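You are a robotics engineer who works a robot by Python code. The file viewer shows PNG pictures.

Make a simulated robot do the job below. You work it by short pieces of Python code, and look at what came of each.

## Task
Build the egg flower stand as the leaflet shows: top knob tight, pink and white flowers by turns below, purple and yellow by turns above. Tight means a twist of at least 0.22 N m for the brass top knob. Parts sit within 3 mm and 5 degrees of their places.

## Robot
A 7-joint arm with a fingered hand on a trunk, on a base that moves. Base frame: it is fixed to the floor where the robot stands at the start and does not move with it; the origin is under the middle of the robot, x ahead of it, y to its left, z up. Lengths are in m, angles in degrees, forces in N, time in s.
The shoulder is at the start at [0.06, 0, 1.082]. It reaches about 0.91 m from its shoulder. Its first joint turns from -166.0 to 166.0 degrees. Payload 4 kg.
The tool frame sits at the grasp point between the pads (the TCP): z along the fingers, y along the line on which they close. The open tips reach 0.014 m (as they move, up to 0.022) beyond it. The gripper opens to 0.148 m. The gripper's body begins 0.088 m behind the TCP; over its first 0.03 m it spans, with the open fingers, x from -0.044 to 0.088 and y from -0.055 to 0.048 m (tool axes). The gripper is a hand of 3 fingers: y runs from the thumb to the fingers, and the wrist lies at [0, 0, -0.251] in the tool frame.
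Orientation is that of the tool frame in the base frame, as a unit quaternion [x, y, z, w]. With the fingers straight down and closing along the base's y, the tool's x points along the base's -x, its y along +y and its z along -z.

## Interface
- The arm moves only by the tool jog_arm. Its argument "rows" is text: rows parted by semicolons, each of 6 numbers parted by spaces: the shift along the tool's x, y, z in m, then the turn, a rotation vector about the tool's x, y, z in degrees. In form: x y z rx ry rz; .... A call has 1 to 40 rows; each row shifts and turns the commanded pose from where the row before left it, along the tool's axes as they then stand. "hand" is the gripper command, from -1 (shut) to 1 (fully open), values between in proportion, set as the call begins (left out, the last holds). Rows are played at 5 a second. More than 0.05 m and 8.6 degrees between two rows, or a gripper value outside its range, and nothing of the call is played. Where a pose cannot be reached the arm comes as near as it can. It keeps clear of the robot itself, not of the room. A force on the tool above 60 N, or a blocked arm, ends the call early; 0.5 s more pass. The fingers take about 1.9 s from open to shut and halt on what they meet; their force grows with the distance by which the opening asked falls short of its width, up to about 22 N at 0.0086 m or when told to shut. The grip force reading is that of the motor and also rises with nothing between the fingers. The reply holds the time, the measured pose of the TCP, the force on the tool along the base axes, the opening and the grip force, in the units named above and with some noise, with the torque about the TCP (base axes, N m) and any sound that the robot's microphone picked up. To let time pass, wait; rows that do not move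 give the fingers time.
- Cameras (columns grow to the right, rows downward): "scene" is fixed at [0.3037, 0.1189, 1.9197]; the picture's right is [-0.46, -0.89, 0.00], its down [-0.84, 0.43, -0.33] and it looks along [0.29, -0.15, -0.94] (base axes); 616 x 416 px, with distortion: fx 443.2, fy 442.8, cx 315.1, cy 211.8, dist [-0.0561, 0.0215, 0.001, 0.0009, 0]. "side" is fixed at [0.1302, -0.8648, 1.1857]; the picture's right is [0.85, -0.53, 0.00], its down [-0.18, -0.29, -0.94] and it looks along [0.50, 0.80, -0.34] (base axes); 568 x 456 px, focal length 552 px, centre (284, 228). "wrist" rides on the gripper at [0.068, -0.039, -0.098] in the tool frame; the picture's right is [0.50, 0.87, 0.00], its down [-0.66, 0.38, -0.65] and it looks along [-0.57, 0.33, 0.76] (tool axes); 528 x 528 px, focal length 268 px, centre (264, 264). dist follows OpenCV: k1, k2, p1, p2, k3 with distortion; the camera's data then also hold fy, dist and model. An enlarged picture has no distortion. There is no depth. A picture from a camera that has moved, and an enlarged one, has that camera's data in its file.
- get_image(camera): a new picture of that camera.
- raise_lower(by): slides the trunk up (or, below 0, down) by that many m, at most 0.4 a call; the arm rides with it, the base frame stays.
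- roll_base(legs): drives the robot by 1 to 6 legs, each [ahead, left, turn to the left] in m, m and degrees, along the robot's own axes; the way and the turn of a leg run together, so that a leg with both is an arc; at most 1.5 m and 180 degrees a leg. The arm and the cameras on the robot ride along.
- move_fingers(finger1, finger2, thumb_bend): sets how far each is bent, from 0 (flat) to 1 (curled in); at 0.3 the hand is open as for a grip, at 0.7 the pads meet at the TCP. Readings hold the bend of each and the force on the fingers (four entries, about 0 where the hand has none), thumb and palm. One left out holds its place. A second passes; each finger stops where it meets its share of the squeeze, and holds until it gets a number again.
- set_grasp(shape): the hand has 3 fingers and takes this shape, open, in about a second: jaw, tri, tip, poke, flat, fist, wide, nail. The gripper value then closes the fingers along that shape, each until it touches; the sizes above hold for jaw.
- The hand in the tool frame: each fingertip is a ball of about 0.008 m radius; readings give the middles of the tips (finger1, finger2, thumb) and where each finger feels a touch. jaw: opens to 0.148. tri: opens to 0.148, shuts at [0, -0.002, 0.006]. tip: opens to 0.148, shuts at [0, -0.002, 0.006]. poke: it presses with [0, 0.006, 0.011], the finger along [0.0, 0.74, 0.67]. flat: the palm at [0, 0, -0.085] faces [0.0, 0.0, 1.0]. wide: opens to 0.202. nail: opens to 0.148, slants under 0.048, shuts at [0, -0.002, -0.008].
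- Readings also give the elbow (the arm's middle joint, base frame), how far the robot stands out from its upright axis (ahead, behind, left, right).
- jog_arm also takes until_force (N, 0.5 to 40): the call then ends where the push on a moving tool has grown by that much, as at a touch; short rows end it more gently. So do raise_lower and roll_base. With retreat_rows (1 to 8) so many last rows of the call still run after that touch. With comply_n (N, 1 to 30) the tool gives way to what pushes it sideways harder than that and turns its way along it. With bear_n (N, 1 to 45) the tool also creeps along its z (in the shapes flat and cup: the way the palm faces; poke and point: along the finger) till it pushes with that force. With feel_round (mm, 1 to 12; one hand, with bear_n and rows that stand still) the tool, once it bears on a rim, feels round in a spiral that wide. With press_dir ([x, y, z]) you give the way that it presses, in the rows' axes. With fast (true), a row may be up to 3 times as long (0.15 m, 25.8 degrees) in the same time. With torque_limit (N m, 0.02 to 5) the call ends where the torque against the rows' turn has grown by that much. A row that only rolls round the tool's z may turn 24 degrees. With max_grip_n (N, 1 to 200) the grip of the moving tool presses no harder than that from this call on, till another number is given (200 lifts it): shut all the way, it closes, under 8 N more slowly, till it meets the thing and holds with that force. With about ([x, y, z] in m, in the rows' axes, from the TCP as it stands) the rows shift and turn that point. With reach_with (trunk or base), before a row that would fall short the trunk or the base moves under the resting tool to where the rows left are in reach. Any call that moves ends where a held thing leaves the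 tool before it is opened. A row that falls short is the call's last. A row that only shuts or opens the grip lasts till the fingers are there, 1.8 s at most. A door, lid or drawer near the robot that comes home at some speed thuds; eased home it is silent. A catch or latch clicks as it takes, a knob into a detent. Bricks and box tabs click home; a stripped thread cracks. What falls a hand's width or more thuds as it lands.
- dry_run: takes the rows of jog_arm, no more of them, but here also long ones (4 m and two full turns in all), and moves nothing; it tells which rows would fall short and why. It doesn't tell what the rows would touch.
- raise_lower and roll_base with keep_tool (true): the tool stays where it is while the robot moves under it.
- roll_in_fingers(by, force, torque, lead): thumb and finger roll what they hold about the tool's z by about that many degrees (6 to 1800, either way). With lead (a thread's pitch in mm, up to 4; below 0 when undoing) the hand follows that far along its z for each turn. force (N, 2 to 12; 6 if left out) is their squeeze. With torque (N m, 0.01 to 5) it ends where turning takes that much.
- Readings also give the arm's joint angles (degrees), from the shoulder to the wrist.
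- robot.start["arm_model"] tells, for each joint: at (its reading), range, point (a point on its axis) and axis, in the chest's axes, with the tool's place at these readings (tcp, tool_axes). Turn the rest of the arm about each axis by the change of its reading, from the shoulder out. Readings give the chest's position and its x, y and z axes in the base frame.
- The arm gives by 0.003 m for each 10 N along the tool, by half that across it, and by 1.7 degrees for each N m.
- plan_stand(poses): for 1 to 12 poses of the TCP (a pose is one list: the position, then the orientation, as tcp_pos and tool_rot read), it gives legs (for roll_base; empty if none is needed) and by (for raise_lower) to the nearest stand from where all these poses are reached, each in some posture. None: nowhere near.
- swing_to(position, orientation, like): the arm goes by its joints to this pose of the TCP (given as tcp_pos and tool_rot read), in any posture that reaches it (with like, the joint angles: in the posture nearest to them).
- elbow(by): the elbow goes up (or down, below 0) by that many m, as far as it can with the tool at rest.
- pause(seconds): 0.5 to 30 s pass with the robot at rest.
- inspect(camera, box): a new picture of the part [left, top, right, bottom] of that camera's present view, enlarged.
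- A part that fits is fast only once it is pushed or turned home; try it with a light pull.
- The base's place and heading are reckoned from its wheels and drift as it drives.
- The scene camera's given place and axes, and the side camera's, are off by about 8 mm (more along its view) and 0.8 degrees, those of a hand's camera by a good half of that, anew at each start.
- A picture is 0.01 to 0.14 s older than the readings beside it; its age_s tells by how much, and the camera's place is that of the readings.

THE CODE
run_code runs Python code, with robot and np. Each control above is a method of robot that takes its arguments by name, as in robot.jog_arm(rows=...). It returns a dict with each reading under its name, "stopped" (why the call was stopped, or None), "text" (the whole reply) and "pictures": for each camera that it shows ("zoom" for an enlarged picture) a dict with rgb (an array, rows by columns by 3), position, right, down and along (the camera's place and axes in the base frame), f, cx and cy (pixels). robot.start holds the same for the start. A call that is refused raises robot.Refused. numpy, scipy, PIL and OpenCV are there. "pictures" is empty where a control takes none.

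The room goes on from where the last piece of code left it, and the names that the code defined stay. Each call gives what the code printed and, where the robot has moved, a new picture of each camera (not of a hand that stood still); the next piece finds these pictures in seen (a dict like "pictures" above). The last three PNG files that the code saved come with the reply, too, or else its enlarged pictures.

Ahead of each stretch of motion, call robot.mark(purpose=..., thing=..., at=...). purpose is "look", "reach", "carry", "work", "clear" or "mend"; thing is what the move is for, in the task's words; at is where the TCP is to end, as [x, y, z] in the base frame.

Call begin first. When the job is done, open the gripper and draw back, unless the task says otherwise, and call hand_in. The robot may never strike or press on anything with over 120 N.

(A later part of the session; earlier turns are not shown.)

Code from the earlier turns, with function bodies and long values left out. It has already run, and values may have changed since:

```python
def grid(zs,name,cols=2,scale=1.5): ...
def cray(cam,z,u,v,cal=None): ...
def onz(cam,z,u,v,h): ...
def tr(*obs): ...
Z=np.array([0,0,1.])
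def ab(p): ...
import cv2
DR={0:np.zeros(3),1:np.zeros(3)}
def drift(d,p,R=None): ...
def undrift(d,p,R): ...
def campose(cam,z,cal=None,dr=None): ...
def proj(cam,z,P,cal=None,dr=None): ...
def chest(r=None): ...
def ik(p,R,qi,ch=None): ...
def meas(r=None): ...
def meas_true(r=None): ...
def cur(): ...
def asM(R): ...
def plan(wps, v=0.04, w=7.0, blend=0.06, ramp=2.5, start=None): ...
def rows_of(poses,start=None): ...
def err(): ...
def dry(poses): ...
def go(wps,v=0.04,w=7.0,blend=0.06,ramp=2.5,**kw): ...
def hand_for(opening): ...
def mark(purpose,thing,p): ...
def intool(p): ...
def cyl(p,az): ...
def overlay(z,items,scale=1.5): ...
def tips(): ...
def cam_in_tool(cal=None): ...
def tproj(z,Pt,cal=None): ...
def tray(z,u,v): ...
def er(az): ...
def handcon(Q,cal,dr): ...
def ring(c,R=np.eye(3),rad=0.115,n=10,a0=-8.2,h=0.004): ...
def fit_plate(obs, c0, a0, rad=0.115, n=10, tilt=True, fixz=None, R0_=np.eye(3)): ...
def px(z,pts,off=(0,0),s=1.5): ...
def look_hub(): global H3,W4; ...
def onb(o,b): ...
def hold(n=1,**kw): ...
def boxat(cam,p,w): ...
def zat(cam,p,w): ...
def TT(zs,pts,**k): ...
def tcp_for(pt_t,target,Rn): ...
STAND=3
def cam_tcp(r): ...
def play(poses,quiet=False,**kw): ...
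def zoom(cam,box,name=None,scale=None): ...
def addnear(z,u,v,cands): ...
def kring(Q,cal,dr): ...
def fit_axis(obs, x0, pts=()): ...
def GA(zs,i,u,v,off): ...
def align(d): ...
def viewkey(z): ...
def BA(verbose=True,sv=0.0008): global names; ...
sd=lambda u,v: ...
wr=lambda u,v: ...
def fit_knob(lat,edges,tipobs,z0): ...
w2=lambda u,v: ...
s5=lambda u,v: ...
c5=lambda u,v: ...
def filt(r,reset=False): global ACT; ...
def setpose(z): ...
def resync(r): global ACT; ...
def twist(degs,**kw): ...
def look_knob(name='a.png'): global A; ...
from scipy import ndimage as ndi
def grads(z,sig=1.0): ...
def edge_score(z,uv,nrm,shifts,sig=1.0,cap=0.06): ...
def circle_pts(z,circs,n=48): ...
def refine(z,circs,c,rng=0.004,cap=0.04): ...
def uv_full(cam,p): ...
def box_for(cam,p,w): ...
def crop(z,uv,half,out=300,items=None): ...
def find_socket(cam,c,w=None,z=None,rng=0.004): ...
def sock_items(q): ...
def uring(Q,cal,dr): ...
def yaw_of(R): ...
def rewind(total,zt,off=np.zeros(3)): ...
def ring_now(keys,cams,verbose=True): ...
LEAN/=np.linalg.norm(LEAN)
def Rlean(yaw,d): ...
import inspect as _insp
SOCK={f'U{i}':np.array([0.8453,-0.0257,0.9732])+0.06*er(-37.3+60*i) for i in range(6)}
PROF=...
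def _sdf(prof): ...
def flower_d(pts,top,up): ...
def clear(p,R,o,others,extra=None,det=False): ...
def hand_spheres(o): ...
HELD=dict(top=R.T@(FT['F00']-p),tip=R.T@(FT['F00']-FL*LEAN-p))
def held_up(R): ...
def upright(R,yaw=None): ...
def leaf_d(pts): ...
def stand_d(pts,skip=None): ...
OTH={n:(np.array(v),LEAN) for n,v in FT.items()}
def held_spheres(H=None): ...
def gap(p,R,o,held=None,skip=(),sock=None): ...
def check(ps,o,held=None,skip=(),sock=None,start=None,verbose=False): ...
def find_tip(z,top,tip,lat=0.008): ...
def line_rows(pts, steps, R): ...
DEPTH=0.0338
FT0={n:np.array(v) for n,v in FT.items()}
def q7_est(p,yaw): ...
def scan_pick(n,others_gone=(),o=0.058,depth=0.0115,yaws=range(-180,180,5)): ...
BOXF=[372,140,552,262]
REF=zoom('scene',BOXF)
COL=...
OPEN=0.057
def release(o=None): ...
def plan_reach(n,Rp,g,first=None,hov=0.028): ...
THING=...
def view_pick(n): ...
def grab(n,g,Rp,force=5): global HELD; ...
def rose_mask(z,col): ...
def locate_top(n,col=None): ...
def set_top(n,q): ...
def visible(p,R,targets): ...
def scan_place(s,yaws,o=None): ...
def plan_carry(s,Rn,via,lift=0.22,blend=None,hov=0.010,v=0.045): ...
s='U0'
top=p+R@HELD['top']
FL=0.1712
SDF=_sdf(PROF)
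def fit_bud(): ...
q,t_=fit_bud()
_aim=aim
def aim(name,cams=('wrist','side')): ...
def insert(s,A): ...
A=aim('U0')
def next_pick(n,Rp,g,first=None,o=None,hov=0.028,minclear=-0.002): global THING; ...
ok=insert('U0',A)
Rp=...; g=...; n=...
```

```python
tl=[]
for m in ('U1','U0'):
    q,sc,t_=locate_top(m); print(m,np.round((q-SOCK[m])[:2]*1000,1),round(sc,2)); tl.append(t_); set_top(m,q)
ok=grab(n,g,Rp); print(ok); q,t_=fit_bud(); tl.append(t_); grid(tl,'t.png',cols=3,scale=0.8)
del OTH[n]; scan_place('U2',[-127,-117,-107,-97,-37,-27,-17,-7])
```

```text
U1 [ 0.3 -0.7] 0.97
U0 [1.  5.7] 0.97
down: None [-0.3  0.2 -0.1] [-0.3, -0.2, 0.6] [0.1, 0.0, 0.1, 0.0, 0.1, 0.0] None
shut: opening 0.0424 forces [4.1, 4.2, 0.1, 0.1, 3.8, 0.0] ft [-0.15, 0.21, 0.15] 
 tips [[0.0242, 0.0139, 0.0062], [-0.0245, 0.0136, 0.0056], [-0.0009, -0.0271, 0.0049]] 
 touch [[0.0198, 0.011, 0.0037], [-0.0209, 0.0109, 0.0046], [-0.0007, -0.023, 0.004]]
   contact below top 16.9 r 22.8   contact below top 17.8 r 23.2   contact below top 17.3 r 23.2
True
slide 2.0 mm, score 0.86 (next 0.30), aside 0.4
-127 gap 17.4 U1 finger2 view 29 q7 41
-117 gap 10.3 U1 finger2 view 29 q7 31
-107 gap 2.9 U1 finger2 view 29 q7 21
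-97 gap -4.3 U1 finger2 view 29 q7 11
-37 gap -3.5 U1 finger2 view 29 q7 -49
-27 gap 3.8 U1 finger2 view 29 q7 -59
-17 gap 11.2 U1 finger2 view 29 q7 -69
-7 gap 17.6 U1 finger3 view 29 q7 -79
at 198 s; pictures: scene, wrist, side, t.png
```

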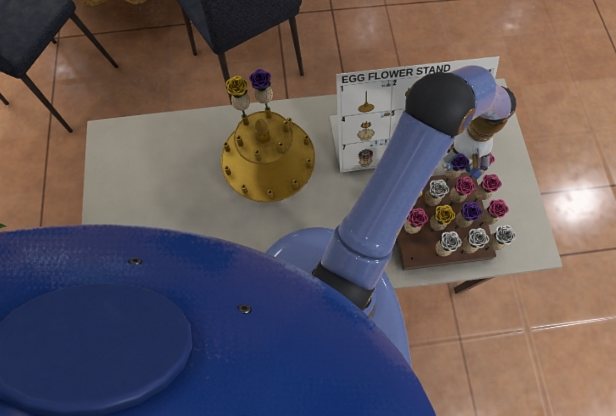

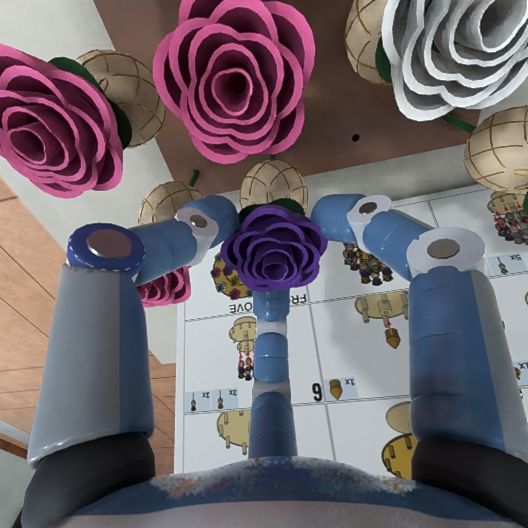

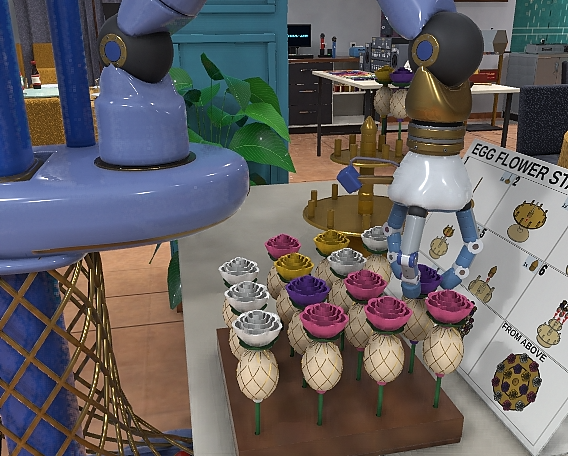

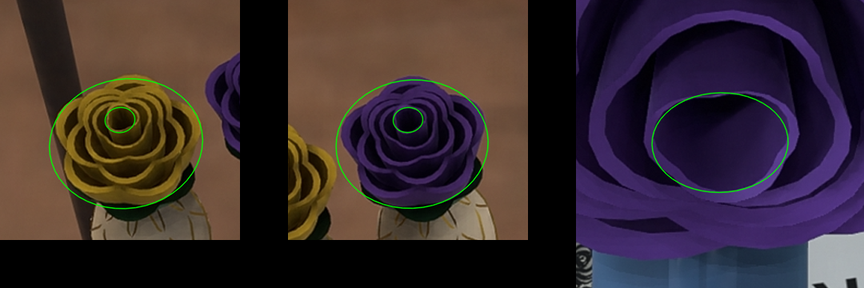

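```python
def take_slide(q):
    p,R=cur(); d=R.T@(q-p)-HELD['top']; HELD['top']=HELD['top']+d; HELD['tip']=HELD['tip']+d
take_slide(q)
s='U2'; Rn=upright(cur()[1],-119)
ps,tgt,c=plan_carry(s,Rn,[0.075*er(200)+0.03*Z],lift=0.23,blend=[0.07,0.05])
if c[0]>0.004:
    mark('carry',THING,tgt-(DEPTH+0.01)*Z); r=play(ps); A=aim(s)
```

```text
22 rows: every row is in reach
fingertips at the last pose, as now bent (base frame): [[0.876, 0.048, 1.133], [0.852, 0.005, 1.134], [0.829, 0.047, 1.134]]
gaps mm: 14 16 21 21 33 40 50 79 75 70 72 90 118 128 90 57 43 39 29 26 18 16 | least [(0, 14.1, 'F33', 'finger3'), (21, 15.9, 'U1', 'held'), (1, 16.4, 'F33', 'finger3')]
stopped: None | time: 202.7 | tcp_pos: [0.8523, 0.0338, 1.1373] | tool_rot: [0.863, 0.504, -0.003, 0.001] | ft_force: [0.1, -0.5, 0.2] | wrist_torque: [-0.04, -0.02, -0.02] | opening: 0.0424 | finger_force: 4.7 | bend: [0.59, 0.59, 0.59] | finger forces: [3.4, 3.9, 0.0, 0.0, 3.5, 0.0] | joint angles: [-19.2, 16.9, 6.2, 92.7, -2.1, 70.6, 34.7]
   track err mm/deg [ 0.23  0.02 -2.24] [-0.21  0.26 -0.16] {"joints allow a turn about the tool's z of": [150.0, -250.0]}
slide 0.5 mm, score 0.87 (next 0.49), aside 0.4
socket by wrist [ 0.1 -0.7  0. ] score 0.75
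wrist: tip - socket [ 0.8 -3.1  8.9] width 4.7
side: tip right of socket 2.2 above 7.6 L 0.1724 width 5.2 n [ 0.78 -0.63  0.  ]
lean of flower 1.29 deg [-0.002  0.022  1.   ] top in tool [  0.1   0.9 -15.7]
at 203 s; pictures: scene, wrist, side, a.png
```

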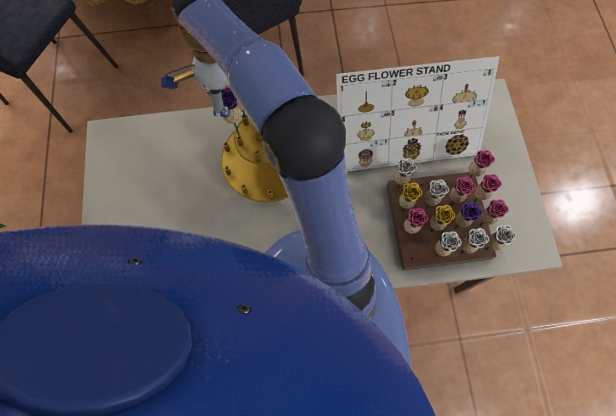

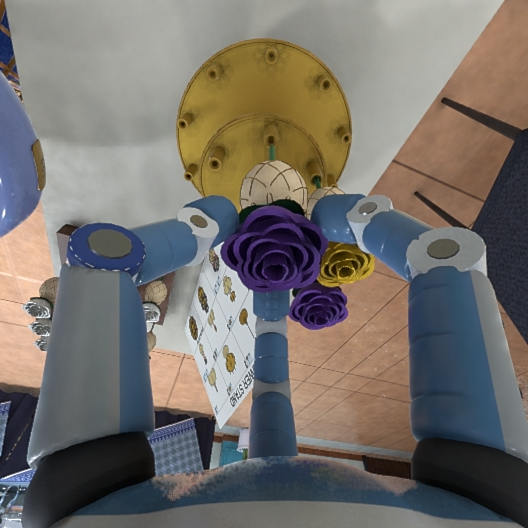

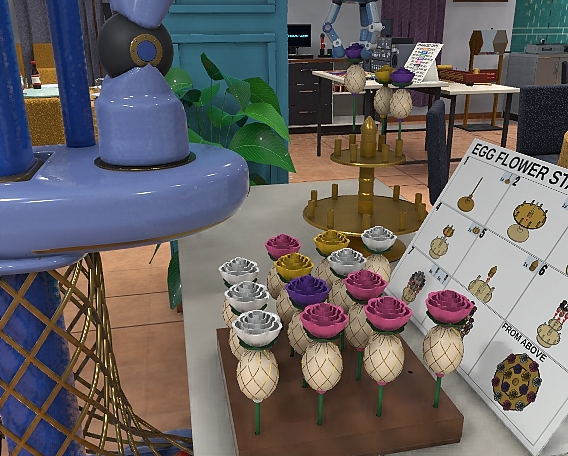

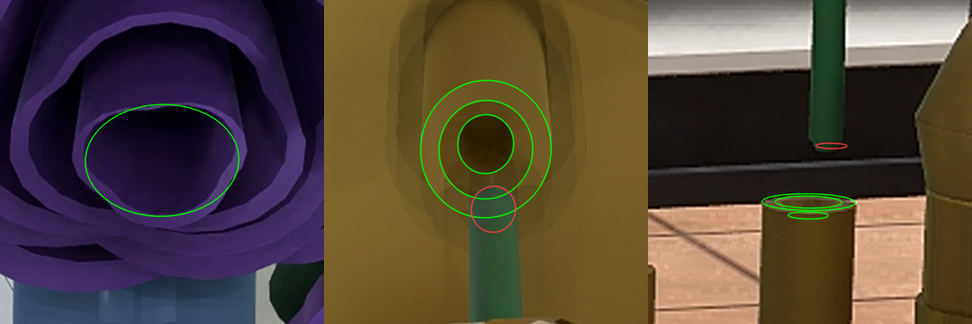

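```python
ok=insert(s,A)
if ok:
    n='F20'; Rp=Rlean(-80.3,LEAN); g=OTH[n][0]-0.0105*LEAN
    next_pick(n,Rp,g)
```

```text
insert: stopped in row 14: the force on the tool changed by as much  | depth [-0.9 -1.1 33.4] ft [0.4, 0.2, -0.9] opening 0.0417 [3.1, 3.7, 0.0, 0.1, 3.5, 0.0] []
17 every row is in reach
gaps mm: 12 14 28 52 53 62 74 92 120 152 152 128 104 73 41 23 18 | least [(0, 11.8, 'U1', 'finger2'), (1, 14.2, 'U1', 'finger2'), (16, 17.9, 'F30', 'finger2')]
released: opening 0.0562 finger forces [0.0, 0.0, 0.1, 0.0, 0.1, 0.0] touch None None
hover: None [ 0.9 -1.4 27.5] [25.5, 21.4, -17.9, 130.7, 10.1, 30.1, -81.2] 211.3 []
at 211 s; pictures: scene, wrist, side, g.png
```

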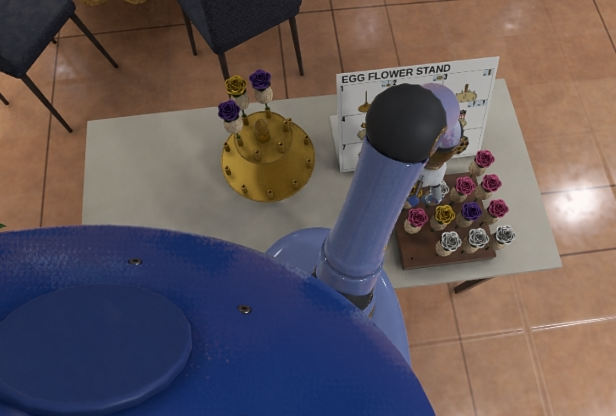

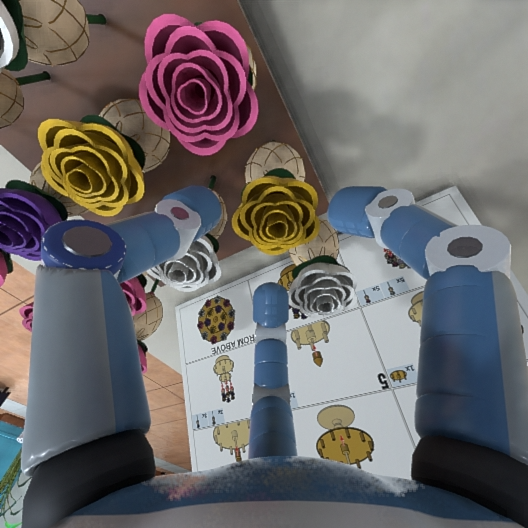

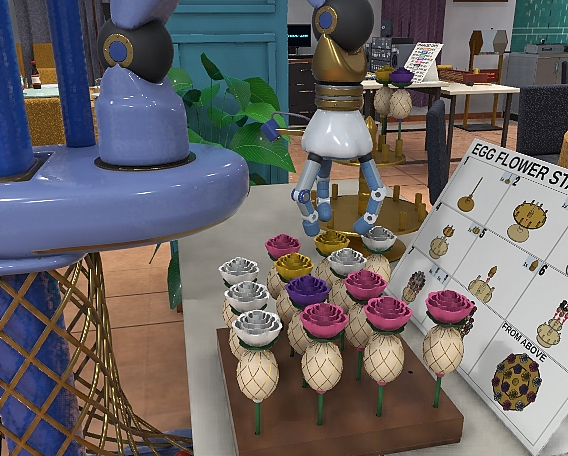

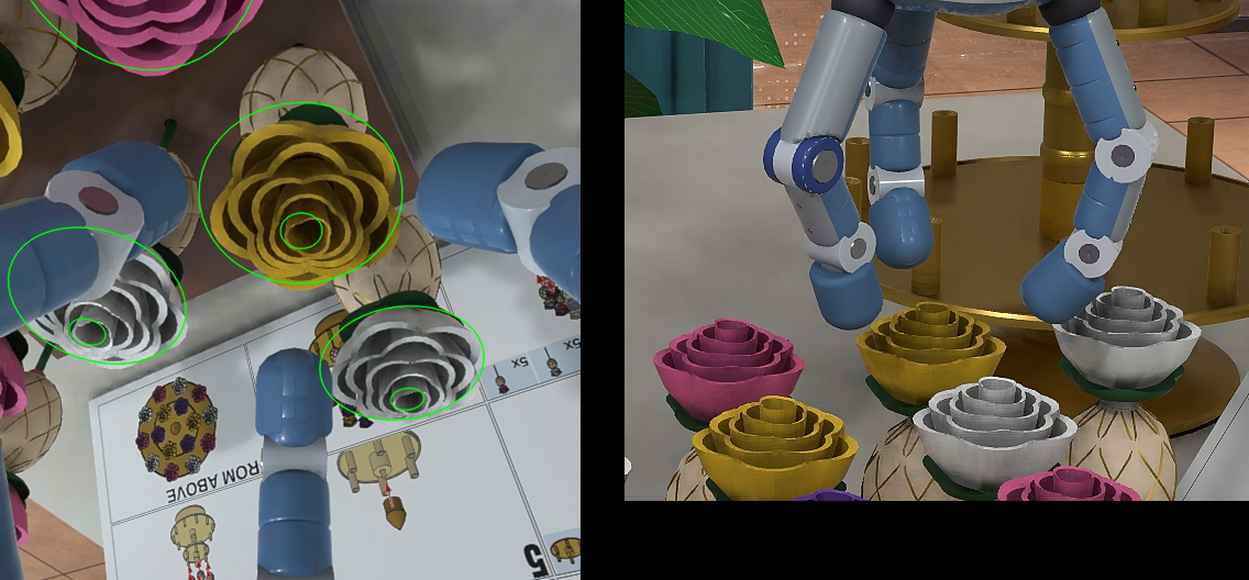

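```python
def survey(names,pic=False):
    tl=[]
    for m in names:
        q,sc,t_=locate_top(m); print(m,np.round((q-SOCK[m])[:2]*1000,1),round(sc,2),end=' | '); tl.append(t_)
        if sc>0.9 and np.linalg.norm((q-SOCK[m])[:2])<0.009: set_top(m,q)
    print()
    if pic: grid(tl,'t.png',cols=min(5,len(tl)),scale=0.7)
survey(['U0','U1','U2'])
def grab2(n,g,Rp):
    ok=grab(n,g,Rp)
    if ok:
        q,t_=fit_bud()
        if abs((q-OTH[n][0])[2])<0.009: take_slide(q)
        del OTH[n]
    else: view_pick(n)
    return ok
if grab2(n,g,Rp):
    s='U3'; scan_place(s,[-87,-77,-67,-57]); Rn=upright(cur()[1],-72)
    ps,tgt,c=plan_carry(s,Rn,[0.04*er(225)+0.03*Z],lift=0.23,blend=[0.08,0.04])
    if c[0]>0.003:
        mark('carry',THING,tgt-(DEPTH+0.01)*Z); r=play(ps); A=aim(s)
```

```text
U0 [0.2 6.4] 0.96 | U1 [2.8 0.7] 0.96 | U2 [-1.5  4.1] 0.95 | 
down: None [-0.1  0.1 -0. ] [-0.7, 0.0, 0.5] [0.0, 0.0, 0.1, 0.0, 0.0, 0.0] None
shut: opening 0.0432 forces [4.5, 4.5, 0.0, 0.0, 3.7, 0.0] ft [0.02, 0.22, 0.39] 
 tips [[0.0253, 0.0143, 0.0055], [-0.0248, 0.0138, 0.006], [0.0004, -0.029, 0.005]] 
 touch [[0.0202, 0.0117, 0.0039], [-0.0194, 0.0113, 0.0034], [0.0013, -0.0213, 0.0039]]
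   contact below top 14.6 r 23.5   contact below top 14.2 r 22.2   contact below top 14.7 r 21.4
slide 2.5 mm, score 0.87 (next 0.34), aside 0.4
-87 gap 1.0 U2 finger1 view 29 q7 -2
-77 gap 8.4 U2 finger1 view 29 q7 -12
-67 gap 15.5 U2 finger1 view 29 q7 -22
-57 gap 13.5 U2 finger2 view 29 q7 -32
18 rows: every row is in reach
fingertips at the last pose, as now bent (base frame): [[0.803, 0.038, 1.133], [0.819, -0.009, 1.133], [0.771, 0.002, 1.134]]
gaps mm: 7 16 21 21 30 40 44 67 91 115 145 111 76 51 44 29 18 16 | least [(0, 7.0, 'F30', 'finger2'), (1, 15.5, 'F30', 'finger2'), (17, 15.6, 'U2', 'held')]
stopped: None | time: 218.3 | tcp_pos: [0.7978, 0.0111, 1.1395] | tool_rot: [0.592, 0.806, -0.002, 0.001] | ft_force: [-0.3, 0.2, -1.0] | wrist_torque: [-0.01, -0.02, 0.04] | opening: 0.0431 | finger_force: 4.5 | bend: [0.59, 0.6, 0.59] | finger forces: [3.5, 3.8, 0.0, 0.1, 2.5, 0.0] | joint angles: [-9.6, 7.9, 13.0, 104.6, -2.2, 68.0, -14.7]
   track err mm/deg [ 0.88  1.17 -1.59] [-0.33  0.2  -0.29] {"joints allow a turn about the tool's z of": [190.0, -160.0]}
slide 3.5 mm, score 0.84 (next 0.30), aside 0.4
socket by wrist [ 0.8 -0.4  0. ] score 0.73
wrist: tip - socket [ 1.   0.6 12.3] width 4.8
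side: tip right of socket -0.1 above 11.3 L 0.1722 width 5.3 n [ 0.79 -0.61  0.  ]
lean of flower 0.45 deg [-0.005  0.006  1.   ] top in tool [  0.1   0.8 -16.8]
at 218 s; pictures: scene, wrist, side, a.png
```

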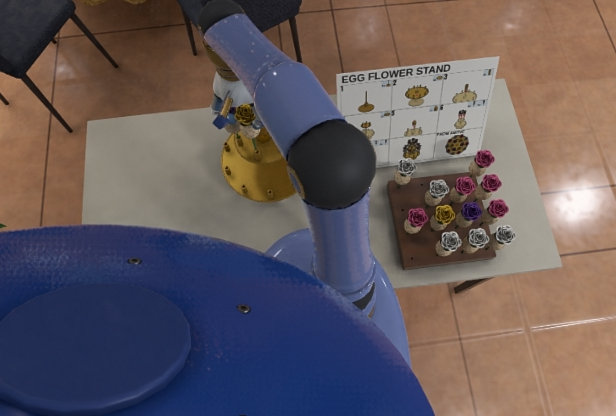

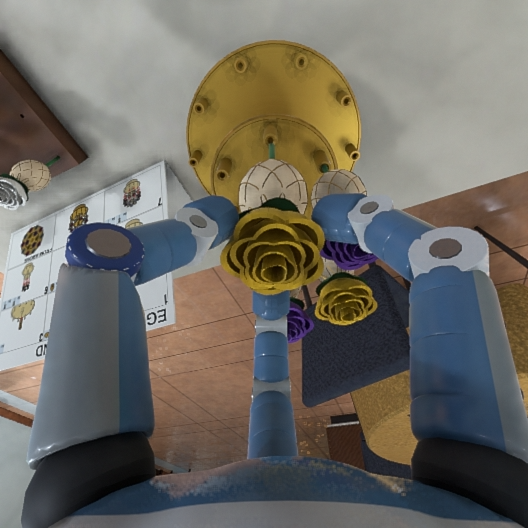

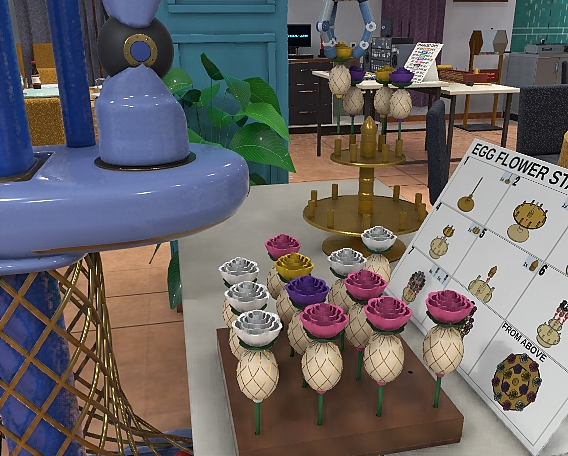

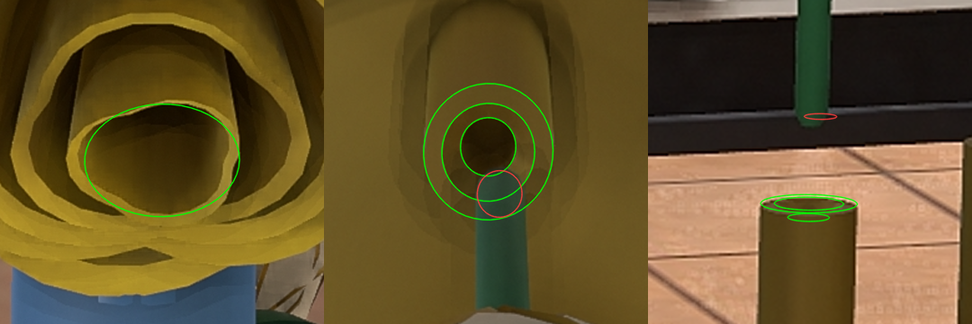

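```python
HOLE={n:FT0[n]-FL*LEAN for n in FT0}
def survey_block(pic=True):
    tl=[]
    for m in [k for k in OTH if k[0]=='F']:
        top=OTH[m][0]; z=zoom('scene',box_for('scene',top,102)); zr=REF
        # template of this rose from the reference picture, warped to the new view through the plane of its top
        gq=np.array([[-1,-1],[1,-1],[1,1],[-1,1]])*0.02; Pq=np.c_[FT0[m][:2]+gq,np.full(4,FT0[m][2])]
        Hm=cv2.getPerspectiveTransform(np.float32(proj('scene',zr,Pq)-.5),np.float32(proj('scene',z,Pq)-.5))
        W_=cv2.warpPerspective(zr['rgb'],Hm,z['rgb'].shape[1::-1],flags=cv2.INTER_CUBIC); c=np.round(proj('scene',z,FT0[m])).astype(int); h=26
        a=cv2.cvtColor(W_,cv2.COLOR_RGB2GRAY)[c[1]-h:c[1]+h,c[0]-h:c[0]+h]; b=cv2.GaussianBlur(cv2.cvtColor(z['rgb'],cv2.COLOR_RGB2GRAY),(0,0),1)[c[1]-h-36:c[1]+h+36,c[0]-h-36:c[0]+h+36]
        M=cv2.matchTemplate(b,a,cv2.TM_CCOEFF_NORMED); iy,ix=np.unravel_index(np.argmax(M),M.shape)
        uv=proj('scene',z,FT0[m])+[ix-36,iy-36]; q=onz('scene',z,*uv,FT0[m][2])
        print(m,np.round((ab(q)-ab(FT0[m]))*1000,1),round(float(M.max()),2),end=' | ')
        if M.max()>0.6:
            pv=HOLE[m]+0.014*LEAN; OTH[m]=(q,(q-pv)/np.linalg.norm(q-pv))
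    print()
    if pic:
        z=zoom('scene',BOXF); grid([overlay(z,[('circ',v[0],0.005,(0,255,0)) for n,v in OTH.items() if n[0]=='F'],1.3)],'ref.png',cols=1,scale=1)
survey_block()
PROFV=PROF.copy(); SDFV=SDF
PROFC=np.array([(0,0),(0.024,0),(0.024,0.027)]+[tuple(x) for x in PROF[7:]]); SDFC=_sdf(PROFC)
SDF=SDFC
for n_,y,gone in (('F31',-50.3,()),('F32',-63,('F31',)),('F20',-80.3,())):
    W_={k:(FT0[k],LEAN) for k in FT0 if k!=n_ and k not in gone and k!='F00'}
    R_=Rlean(y,LEAN); S=hand_spheres(0.057); pts=FT0[n_]-0.0105*LEAN+S[:,:3]@R_.T
    print(n_,{k:round(float((flower_d(pts,*v)-S[:,3]).min()*1000),1) for k,v in W_.items() if np.linalg.norm(v[0]-FT0[n_])<0.075})
SDF=SDFV
```

```text
F30 [-0.  0.] 0.95 | F21 [-0.  0.] 0.95 | F22 [-0.  0.] 0.95 | F33 [-0.  0.] 0.96 | F23 [-0.  0.] 0.95 | F10 [-0.  0.] 0.95 | F11 [-0.  0.] 0.96 | F12 [-0.  0.] 0.96 | F01 [-0.  0.] 0.96 | F02 [-0.  0.] 0.95 | F13 [-0.  0.] 0.96 | F03 [-0.  0.] 0.95 | 
F31 {'F30': 0.3, 'F32': 1.9, 'F21': 25.4}
F32 {'F22': 15.7, 'F33': 11.6}
F20 {'F30': 0.3, 'F21': 25.5, 'F10': 1.5}
at 218 s; pictures: ref.png
```

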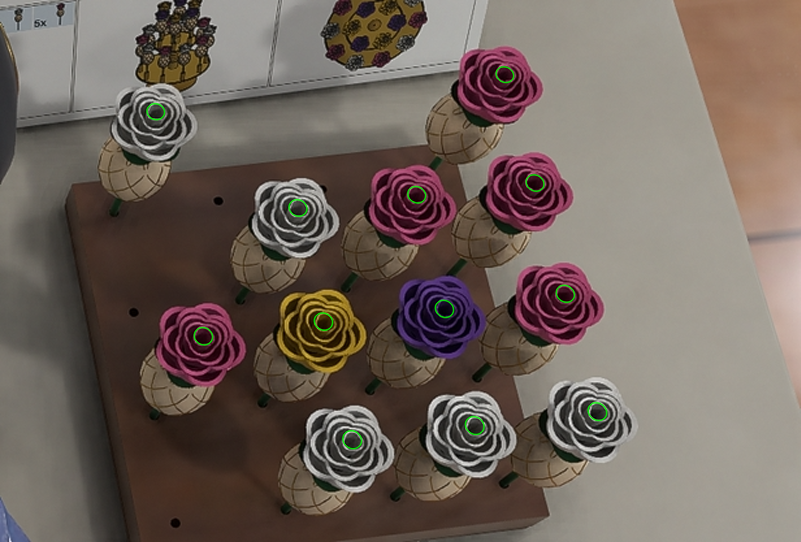

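```python
from scipy.optimize import minimize
def with_sdf(S_,f):
    global SDF
    old=SDF; SDF=S_
    try: return f()
    finally: SDF=old
def pick_eval(n,yaw,tx,ty,dx,dy,dep,o,det=False):
    top,up=OTH[n]; R=Rlean(yaw,up+np.array([tx,ty,0])); 
    ctr=top-dep*up+np.array([dx,dy,0]); p=ctr-R@np.array([0,0,0.0055])   # dep: mean depth of the tips' middles
    S=hand_spheres(o)[:63]; Wp=p+S[:,:3]@R.T
    nb={k:v for k,v in OTH.items() if k!=n and np.linalg.norm(v[0]-top)<0.1}
    gv={k:float((flower_d(Wp,*v)-S[:,3]).min()) for k,v in nb.items()}
    gc=with_sdf(SDFC,lambda:{k:float((flower_d(Wp,*v)-S[:,3]).min()) for k,v in nb.items()})
    T_=Wp[[0,21,42]]-top; h=-(T_@up)+0.001; rr=np.linalg.norm(T_+np.outer(h,up),axis=1)-0.0095
    if det: return p,R,gv,gc,h,rr
    return min(min(gv.values()),min(gc.values())+0.003)-5*(np.maximum(0.0125-h,0).sum()+np.maximum(h-0.022,0).sum()+np.maximum(0.0255-rr,0).sum())-0.004*np.hypot(tx,ty)-0.2*np.hypot(dx,dy)
res=[]
for y0 in range(-185,20,30):
    f=lambda x:-1000*pick_eval('F11',x[0],x[1]/100,x[2]/100,x[3]/1000,x[4]/1000,x[5]/1000,x[6]/1000)
    x0=np.array([y0,0,0,0,0,14,53.]); s_=minimize(f,x0,method='Nelder-Mead',options=dict(initial_simplex=np.vstack([x0,x0+np.diag([4,8,8,1,1,1,1.5])]),maxfev=700))
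    x=s_.x; p_,R_,gv,gc,h,rr=pick_eval('F11',x[0],x[1]/100,x[2]/100,x[3]/1000,x[4]/1000,x[5]/1000,x[6]/1000,True); res.append(x)
    print(np.round(x,1),round(-s_.fun,1),'vis',{k:round(v*1000,1) for k,v in gv.items() if v<0.004},'cyl',{k:round(v*1000,1) for k,v in gc.items() if v<0.004},np.round(h*1000,1),np.round(rr*1000,1),'q7',round(q7_est(p_,x[0])))
```

```text
[-185.3  -11.8    1.2   -7.4   -2.3   17.2   63.9] -3.5 vis {'F21': 0.1, 'F10': -1.5, 'F02': 1.0} cyl {'F21': -3.6, 'F10': -3.5, 'F02': -4.5} [13.2 21.7 17.5] [27.3 39.4 29.6] q7 15
[-154.    -2.5    5.2   -0.6    1.3   13.5   52.1] -3.6 vis {'F21': -1.0, 'F12': -0.3} cyl {'F21': -6.1, 'F12': -6.1} [12.5 12.5 15.6] [25.5 25.5 27.7] q7 -15
[-123.3   16.1    8.     0.9    0.6   15.7   52.4] -0.4 vis {'F12': 1.3, 'F01': 0.6} cyl {'F12': -2.4, 'F01': -2.2} [22.  12.5 12.5] [27.1 25.5 25.8] q7 -45
[-97.6   4.8 -14.4   1.9  -4.5  15.7  55.5] 0.1 vis {'F22': 2.5, 'F10': 2.4, 'F01': 1.7} cyl {'F22': -1.3, 'F10': -1.2, 'F01': -1.3} [12.5 21.2 13.2] [25.5 32.5 25.5] q7 -71
[-58.9 -15.4   0.9  -0.9  -0.5  17.4  52.7] -5.4 vis {'F21': -3.0, 'F10': -2.0} cyl {'F21': -7.6, 'F10': -4.2} [17.9 12.5 22. ] [26.1 25.5 27.4] q7 -110
[-34.4  -6.4   9.3  -3.9   5.7  15.3  59.5] -0.9 vis {'F21': 1.6, 'F12': 1.4} cyl {'F21': -2.1, 'F12': -1.4} [19.8 12.7 13.9] [36.5 25.6 27.7] q7 -135
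[-7.9 14.2  5.8  2.1  0.8 15.4 53.3] -0.5 vis {'F12': 0.6, 'F01': 2.5} cyl {'F12': -2.4, 'F01': -1.4} [12.6 20.8 12.6] [25.5 28.7 25.6] q7 -161
at 218 s; pictures: none, as the robot has not moved
```

```python
def next_pick(n,Rp,g,first=None,o=None,o2=None,hov=0.028,minclear=-0.002,ps=None):
    global THING
    ps=ps or plan_reach(n,Rp,g,first,hov); t=robot.dry_run(rows=rows_of(ps[:40]))['text'].split('\n')[0]; print(len(ps),t)
    c=check(ps,o or OPEN,skip=(s,))
    if 'every row is in reach' not in t or c[0]<minclear: print('NOT MOVED'); return False
    r=release(o)
    if r['opening']<(o or OPEN)-0.004: print('NOT OPEN'); return False
    THING=COL[n]+' flower'; mark('reach',THING,g); r=play(ps,quiet=True,**({'hand':hand_for(o2)} if o2 else {})); print('hover:',r['stopped'],np.round((cur()[0]-g)*1000,1),r['opening'],r['joint angles'],r['time'],[l for l in r['text'].split('\n') if 'sound' in l]); view_pick(n); return not r['stopped']
ok=insert(s,A)
if ok:
    n='F11'; g,Rp,gv,gc,h,rr=pick_eval(n,-123.3,0.16,0.08,0.0009,0.0006,0.0157,0.053,True); print(gv,gc,h,rr)
    next_pick(n,Rp,g,o=0.0535)
```

```text
insert: stopped in row 14: the force on the tool changed by as much  | depth [ 0.4  0.1 34.1] ft [-0.7, 1.1, 0.3] opening 0.0422 [3.2, 3.2, 0.1, 0.0, 2.2, 0.1] []
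{'F21': 0.013978533056350783, 'F22': 0.02416652659643026, 'F10': 0.010278068375662804, 'F12': 0.001105986859031469, 'F01': 0.00034370566799809925, 'F02': 0.049648957534953554} {'F21': 0.015978533056350785, 'F22': 0.02117143625189813, 'F10': 0.01218507439660399, 'F12': -0.002634524148208332, 'F01': -0.0024297829052607337, 'F02': 0.051489096556867134} [0.022  0.0125 0.0125] [0.0273 0.0258 0.026 ]
18 every row is in reach
gaps mm: 12 14 27 53 70 90 116 161 175 175 159 140 123 102 69 36 18 13 | least [(0, 11.7, 'U2', 'finger1'), (17, 12.8, 'F11', 'finger1'), (1, 14.0, 'U2', 'finger1')]
released: opening 0.0526 finger forces [0.0, 0.2, 0.1, 0.0, 0.0, 0.0] touch None None
hover: None [ 0.8 -0.8 28.7] 0.0527 [30.4, 22.1, -21.5, 131.3, -8.3, 27.3, -29.9] 226.8 []
at 227 s; pictures: scene, wrist, side, g.png
```

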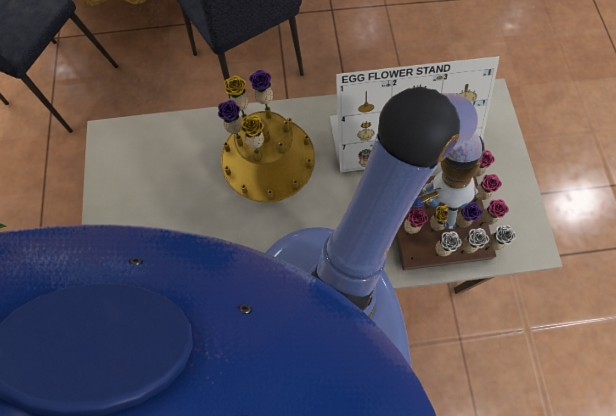

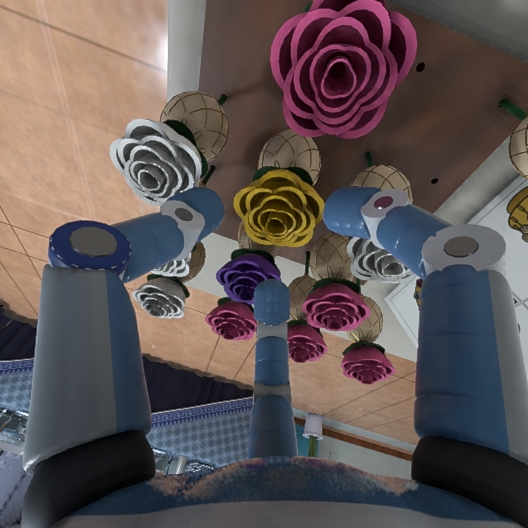

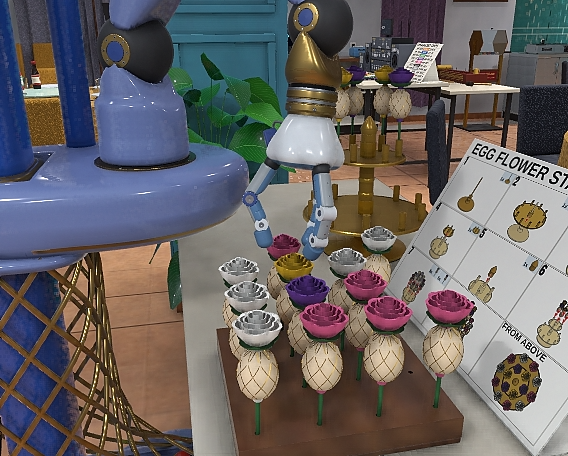

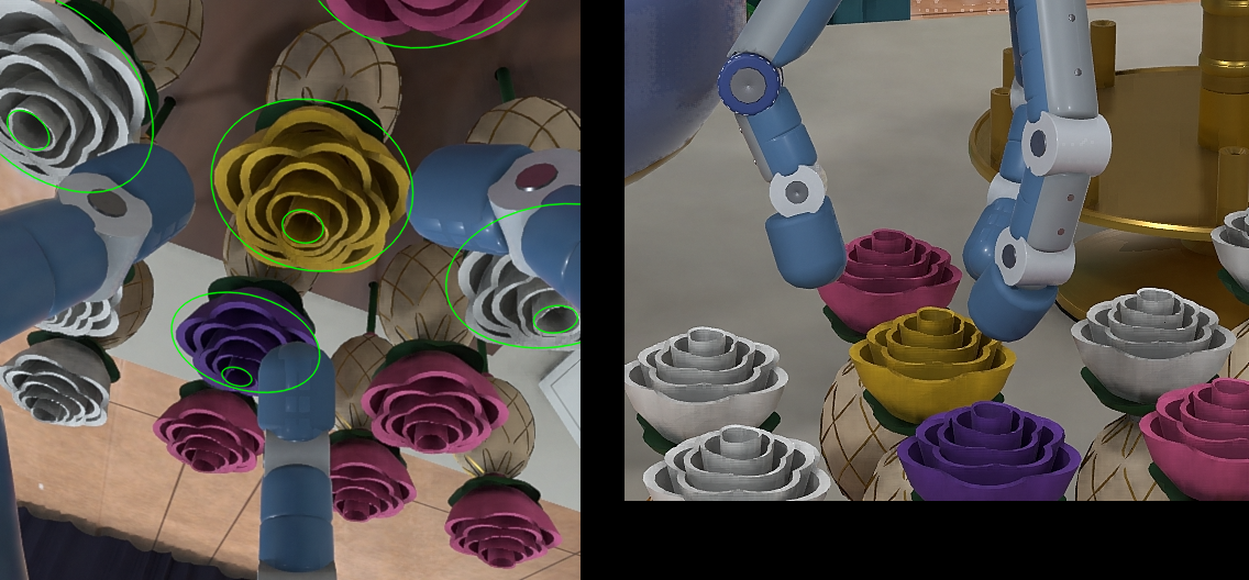

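```python
survey(['U0','U1','U2','U3'])
ok=grab2(n,g,Rp)
if ok:
    print({k:np.round(v*1000,1) for k,v in HELD.items()})
    s='U5'; scan_place(s,[-97,-87,-77,-67,-57])
    zw=zoom('wrist',[134,120,404,390]); zd=zoom('side',box_for('side',FT0[n],130)); grid([zw,zd],'g.png',cols=2,scale=1.1)
```

```text
U0 [-1.3  6.6] 0.97 | U1 [3.3 3.6] 0.97 | U2 [-1.9  4.2] 0.96 | U3 [-2.9 -2.5] 0.97 | 
down: None [0.2 0.  0.8] [-0.4, -0.4, 0.5] [0.1, 0.0, 0.1, 0.0, 0.0, 0.1] None
shut: opening 0.0399 forces [5.2, 4.9, 0.0, 0.0, 4.5, 0.0] ft [-0.14, 0.08, 0.52] 
 tips [[0.0255, 0.0159, 0.0065], [-0.0246, 0.014, 0.006], [-0.0006, -0.0281, 0.0058]] 
 touch [[0.0219, 0.0102, 0.0064], [-0.0202, 0.011, 0.0037], [0.0019, -0.0234, 0.0035]]
   contact below top 19.7 r 24.9   contact below top 10.7 r 22.0   contact below top 10.9 r 22.9
slide -0.0 mm, score 0.56 (next 0.31), aside 1.6
{'top': array([-2.4, -0.5, -8.9]), 'tip': array([ 23.6,  14.3, 159.6])}
-97 gap -7.6 U0 finger1 view 28 q7 -5
-87 gap 0.3 U0 finger1 view 28 q7 -15
-77 gap 8.3 U0 finger1 view 28 q7 -25
-67 gap 16.0 U0 finger1 view 28 q7 -35
-57 gap 15.1 U0 finger2 view 28 q7 -45
at 230 s; pictures: scene, wrist, side, g.png
```

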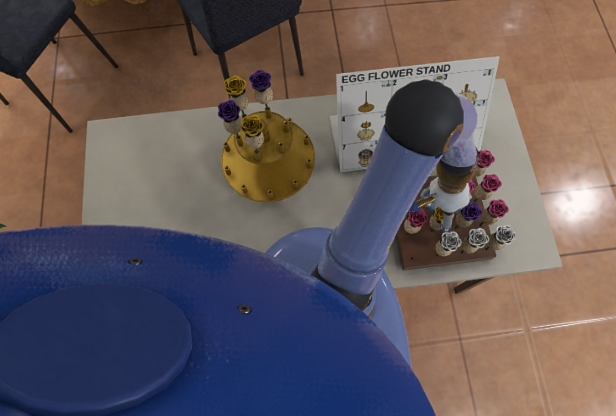

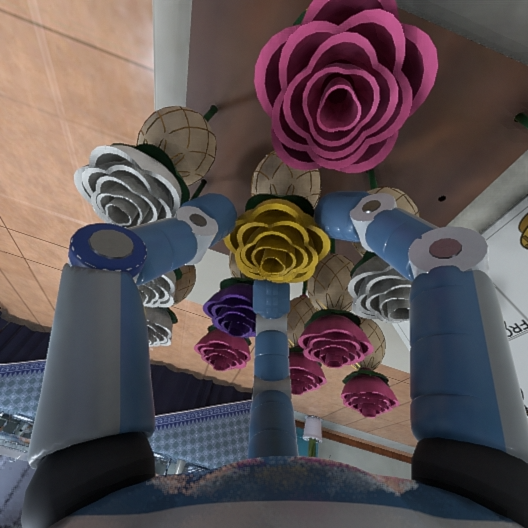

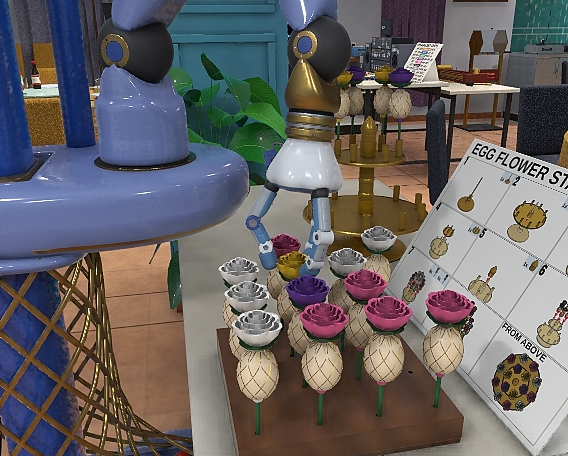

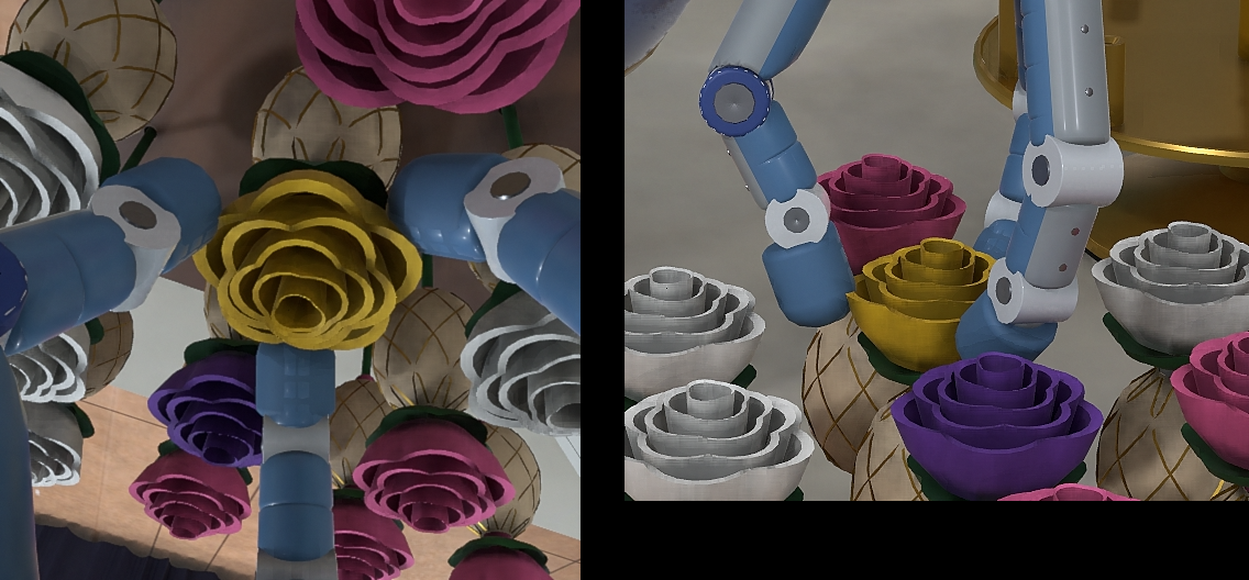

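```python
Rn=upright(cur()[1],-72)
ps,tgt,c=plan_carry(s,Rn,[0.045*er(-115)+0.03*Z],lift=0.23,blend=[0.07,0.04],hov=0.012)
if c[0]>0.003:
    mark('carry',THING,tgt-(DEPTH+0.012)*Z); r=play(ps); print(r.get('touch')); A=aim(s)
```

```text
19 rows: every row is in reach
fingertips at the last pose, as now bent (base frame): [[0.843, -0.057, 1.135], [0.858, -0.104, 1.143], [0.81, -0.095, 1.143]]
gaps mm: 7 13 20 19 29 38 44 63 76 88 91 109 136 113 86 54 30 19 16 | least [(0, 7.4, 'F01', 'finger3'), (1, 13.0, 'F01', 'finger3'), (18, 16.1, 'U0', 'held')]
stopped: None | time: 234.0 | tcp_pos: [0.8375, -0.0848, 1.1476] | tool_rot: [0.585, 0.807, -0.081, 0.033] | ft_force: [0.0, 0.2, -0.8] | wrist_torque: [-0.01, -0.02, 0.05] | opening: 0.0403 | finger_force: 5.1 | bend: [0.58, 0.59, 0.59] | finger forces: [5.1, 3.8, 0.0, 0.0, 4.4, 0.0] | joint angles: [-8.0, 16.1, 8.0, 92.9, -12.8, 73.0, -19.0]
   track err mm/deg [ 1.11  0.5  -0.48] [ 0.07  0.36 -0.06] {"joints allow a turn about the tool's z of": [200.0, -160.0]}
[[0.0218, 0.0114, 0.0056], [-0.0194, 0.0108, 0.0043], [0.001, -0.0229, 0.0033]]
slide 1.0 mm, score 0.71 (next 0.34), aside 1.6
socket by wrist [0.7 0.  0. ] score 0.9
wrist: tip - socket [-0.6 -5.9 12.8] width 4.4
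side: tip right of socket 2.2 above 12.5 L 0.1713 width 4.7 n [ 0.74 -0.68  0.  ]
lean of flower 2.60 deg [0.01  0.044 0.999] top in tool [ -1.5   0.6 -10.2]
at 234 s; pictures: scene, wrist, side, a.png
```

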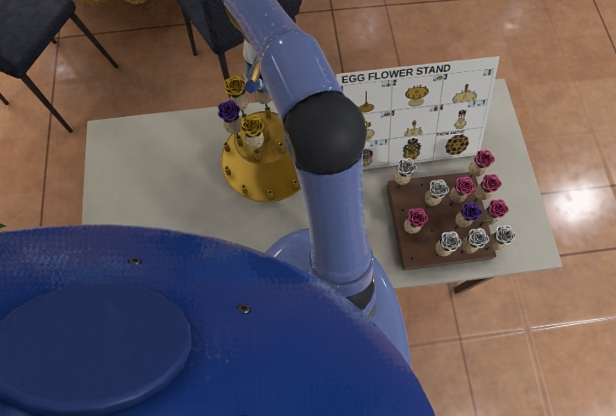

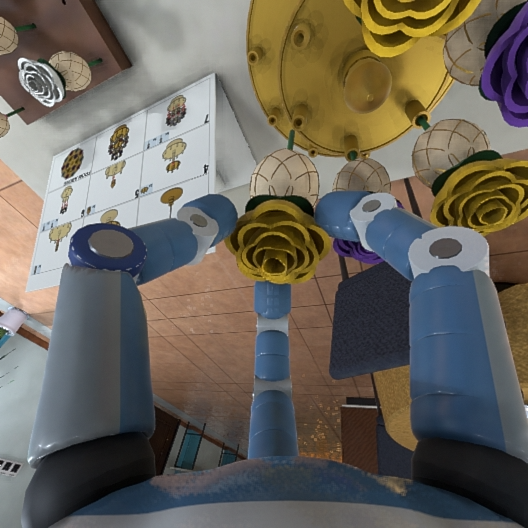

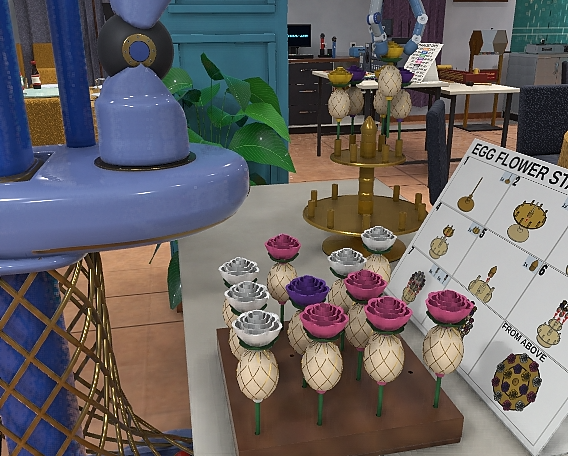

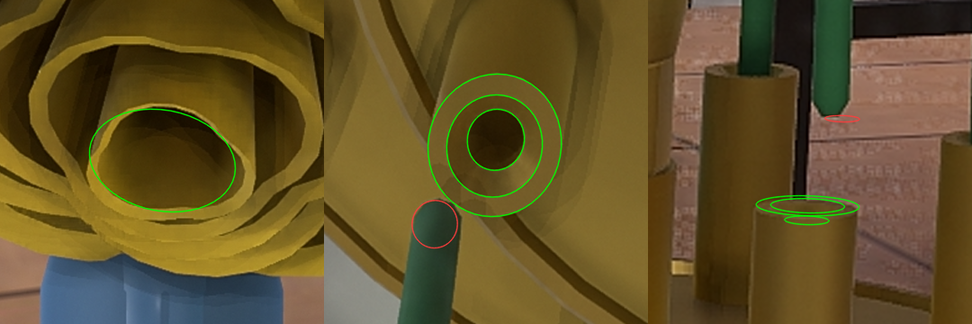

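```python
src=_insp.getsource(find_tip).replace("return a+e*(se-rp*v)+n*tc","return a+e*(se-k*max(0.0023*v-0.002*np.sqrt(1-v*v),0.0014*v))+n*tc")
exec(src,globals())
A=aim(s)
def straighten(A,h=0.006):
    p,R=cur(); Rn=upright(R); p0=tcp_for(HELD['tip'],A['Sw'],Rn)
    return play(plan([(p0+h*Z,Rn)],v=0.005,w=1.2,ramp=0.01),quiet=True)
r=straighten(A); A=aim(s); print(r['time'])
survey_block(pic=False)
```

```text
slide -0.0 mm, score 0.87 (next 0.35), aside 0.4
socket by wrist [0.7 0.  0. ] score 0.89
wrist: tip - socket [-1.  -5.5 12.8] width 4.3
side: tip right of socket 2.2 above 13.5 L 0.1705 width 4.5 n [ 0.74 -0.68  0.  ]
lean of flower 2.63 deg [0.013 0.044 0.999] top in tool [ -1.3   0.9 -10.2]
slide -0.0 mm, score 0.86 (next 0.35), aside -0.0
socket by wrist [0.6 0.4 0. ] score 0.8
wrist: tip - socket [ 1.5 -1.2  4.9] width 4.6
side: tip right of socket 0.5 above 7.0 L 0.1691 width 4.5 n [ 0.74 -0.68  0.  ]
lean of flower 0.50 deg [-0.008  0.003  1.   ] top in tool [ -1.3   0.9 -10.2]
235.0
F30 [-0.  0.] 0.95 | F21 [-0.  0.] 0.95 | F22 [-0.  0.] 0.95 | F33 [-0.  0.] 0.96 | F23 [-0.  0.] 0.95 | F10 [-0.  0.] 0.95 | F12 [-0.  0.] 0.96 | F01 [-0.  0.] 0.96 | F02 [-0.  0.] 0.95 | F13 [-0.  0.] 0.96 | F03 [-0.  0.] 0.95 |
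at 235 s; pictures: scene, wrist, side, a.png
```

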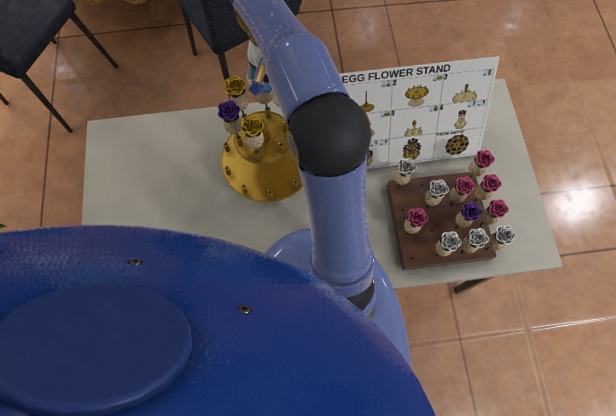

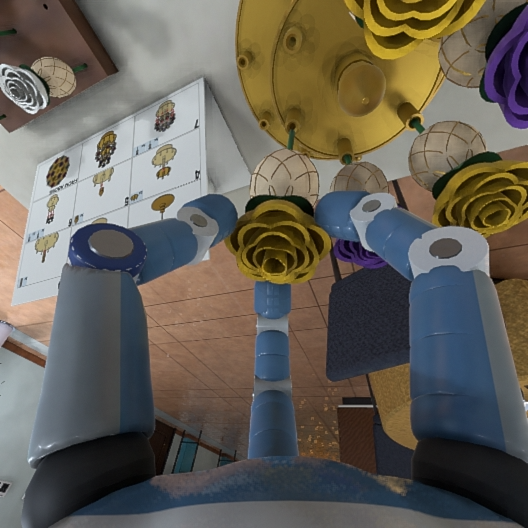

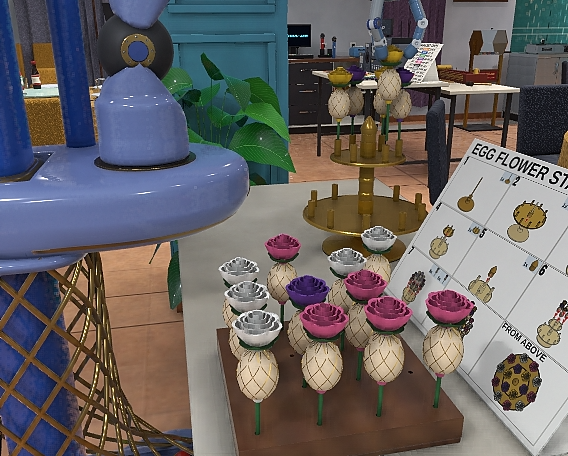

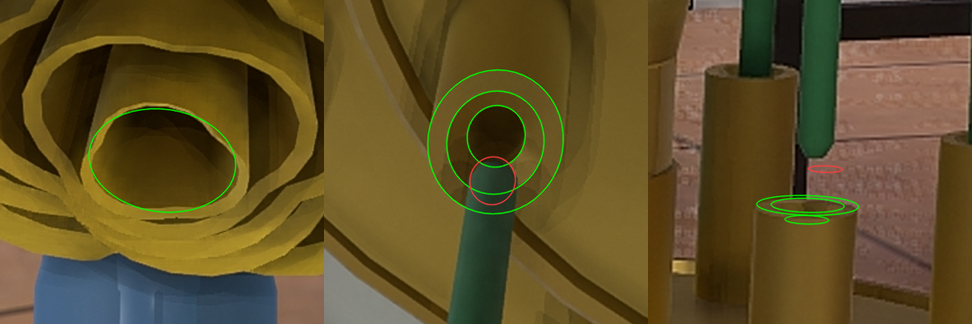

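```python
def fuse(A):
    if 'tip_side' in A and 'tip_wrist' in A and 0.004<A['side'][3][1]<0.0058:
        dz=A['tip_side'][2]-A['tip_wrist'][2]
        if abs(dz)<0.004:
            z=A['wrist'][0]; q=onz('wrist',z,*A['wrist'][3][0],A['tip_wrist'][2]+0.6*dz); p,R=cur(); HELD['tip']=R.T@(q-p); A['tip_wrist']=q; print('fused',np.round((q-A['Sw'])*1000,1))
fuse(A)
ok=insert(s,A)
if ok:
    n='F12'; Rp=Rlean(-80.3,LEAN); g=OTH[n][0]-0.0105*LEAN
    next_pick(n,Rp,g)
```

```text
fused [ 1.2 -0.9  6.2]
insert: stopped in row 13: the force on the tool changed by as much  | depth [-0.  -0.5 34.7] ft [0.5, 0.5, 0.1] opening 0.0397 [5.3, 3.3, 0.0, 0.0, 4.7, 0.0] []
18 every row is in reach
gaps mm: 14 16 29 55 76 90 115 189 179 160 150 137 125 104 74 42 23 18 | least [(0, 13.5, 'U0', 'finger1'), (1, 15.7, 'U0', 'finger1'), (17, 17.8, 'F22', 'finger2')]
released: opening 0.0546 finger forces [0.0, 0.0, 0.1, 0.0, 0.0, 0.1] touch None None
hover: None [ 0.1 -1.2 28.5] 0.0546 [45.8, 29.2, -19.8, 117.1, 12.9, 36.1, -103.8] 243.5 []
at 244 s; pictures: scene, wrist, side, g.png
```

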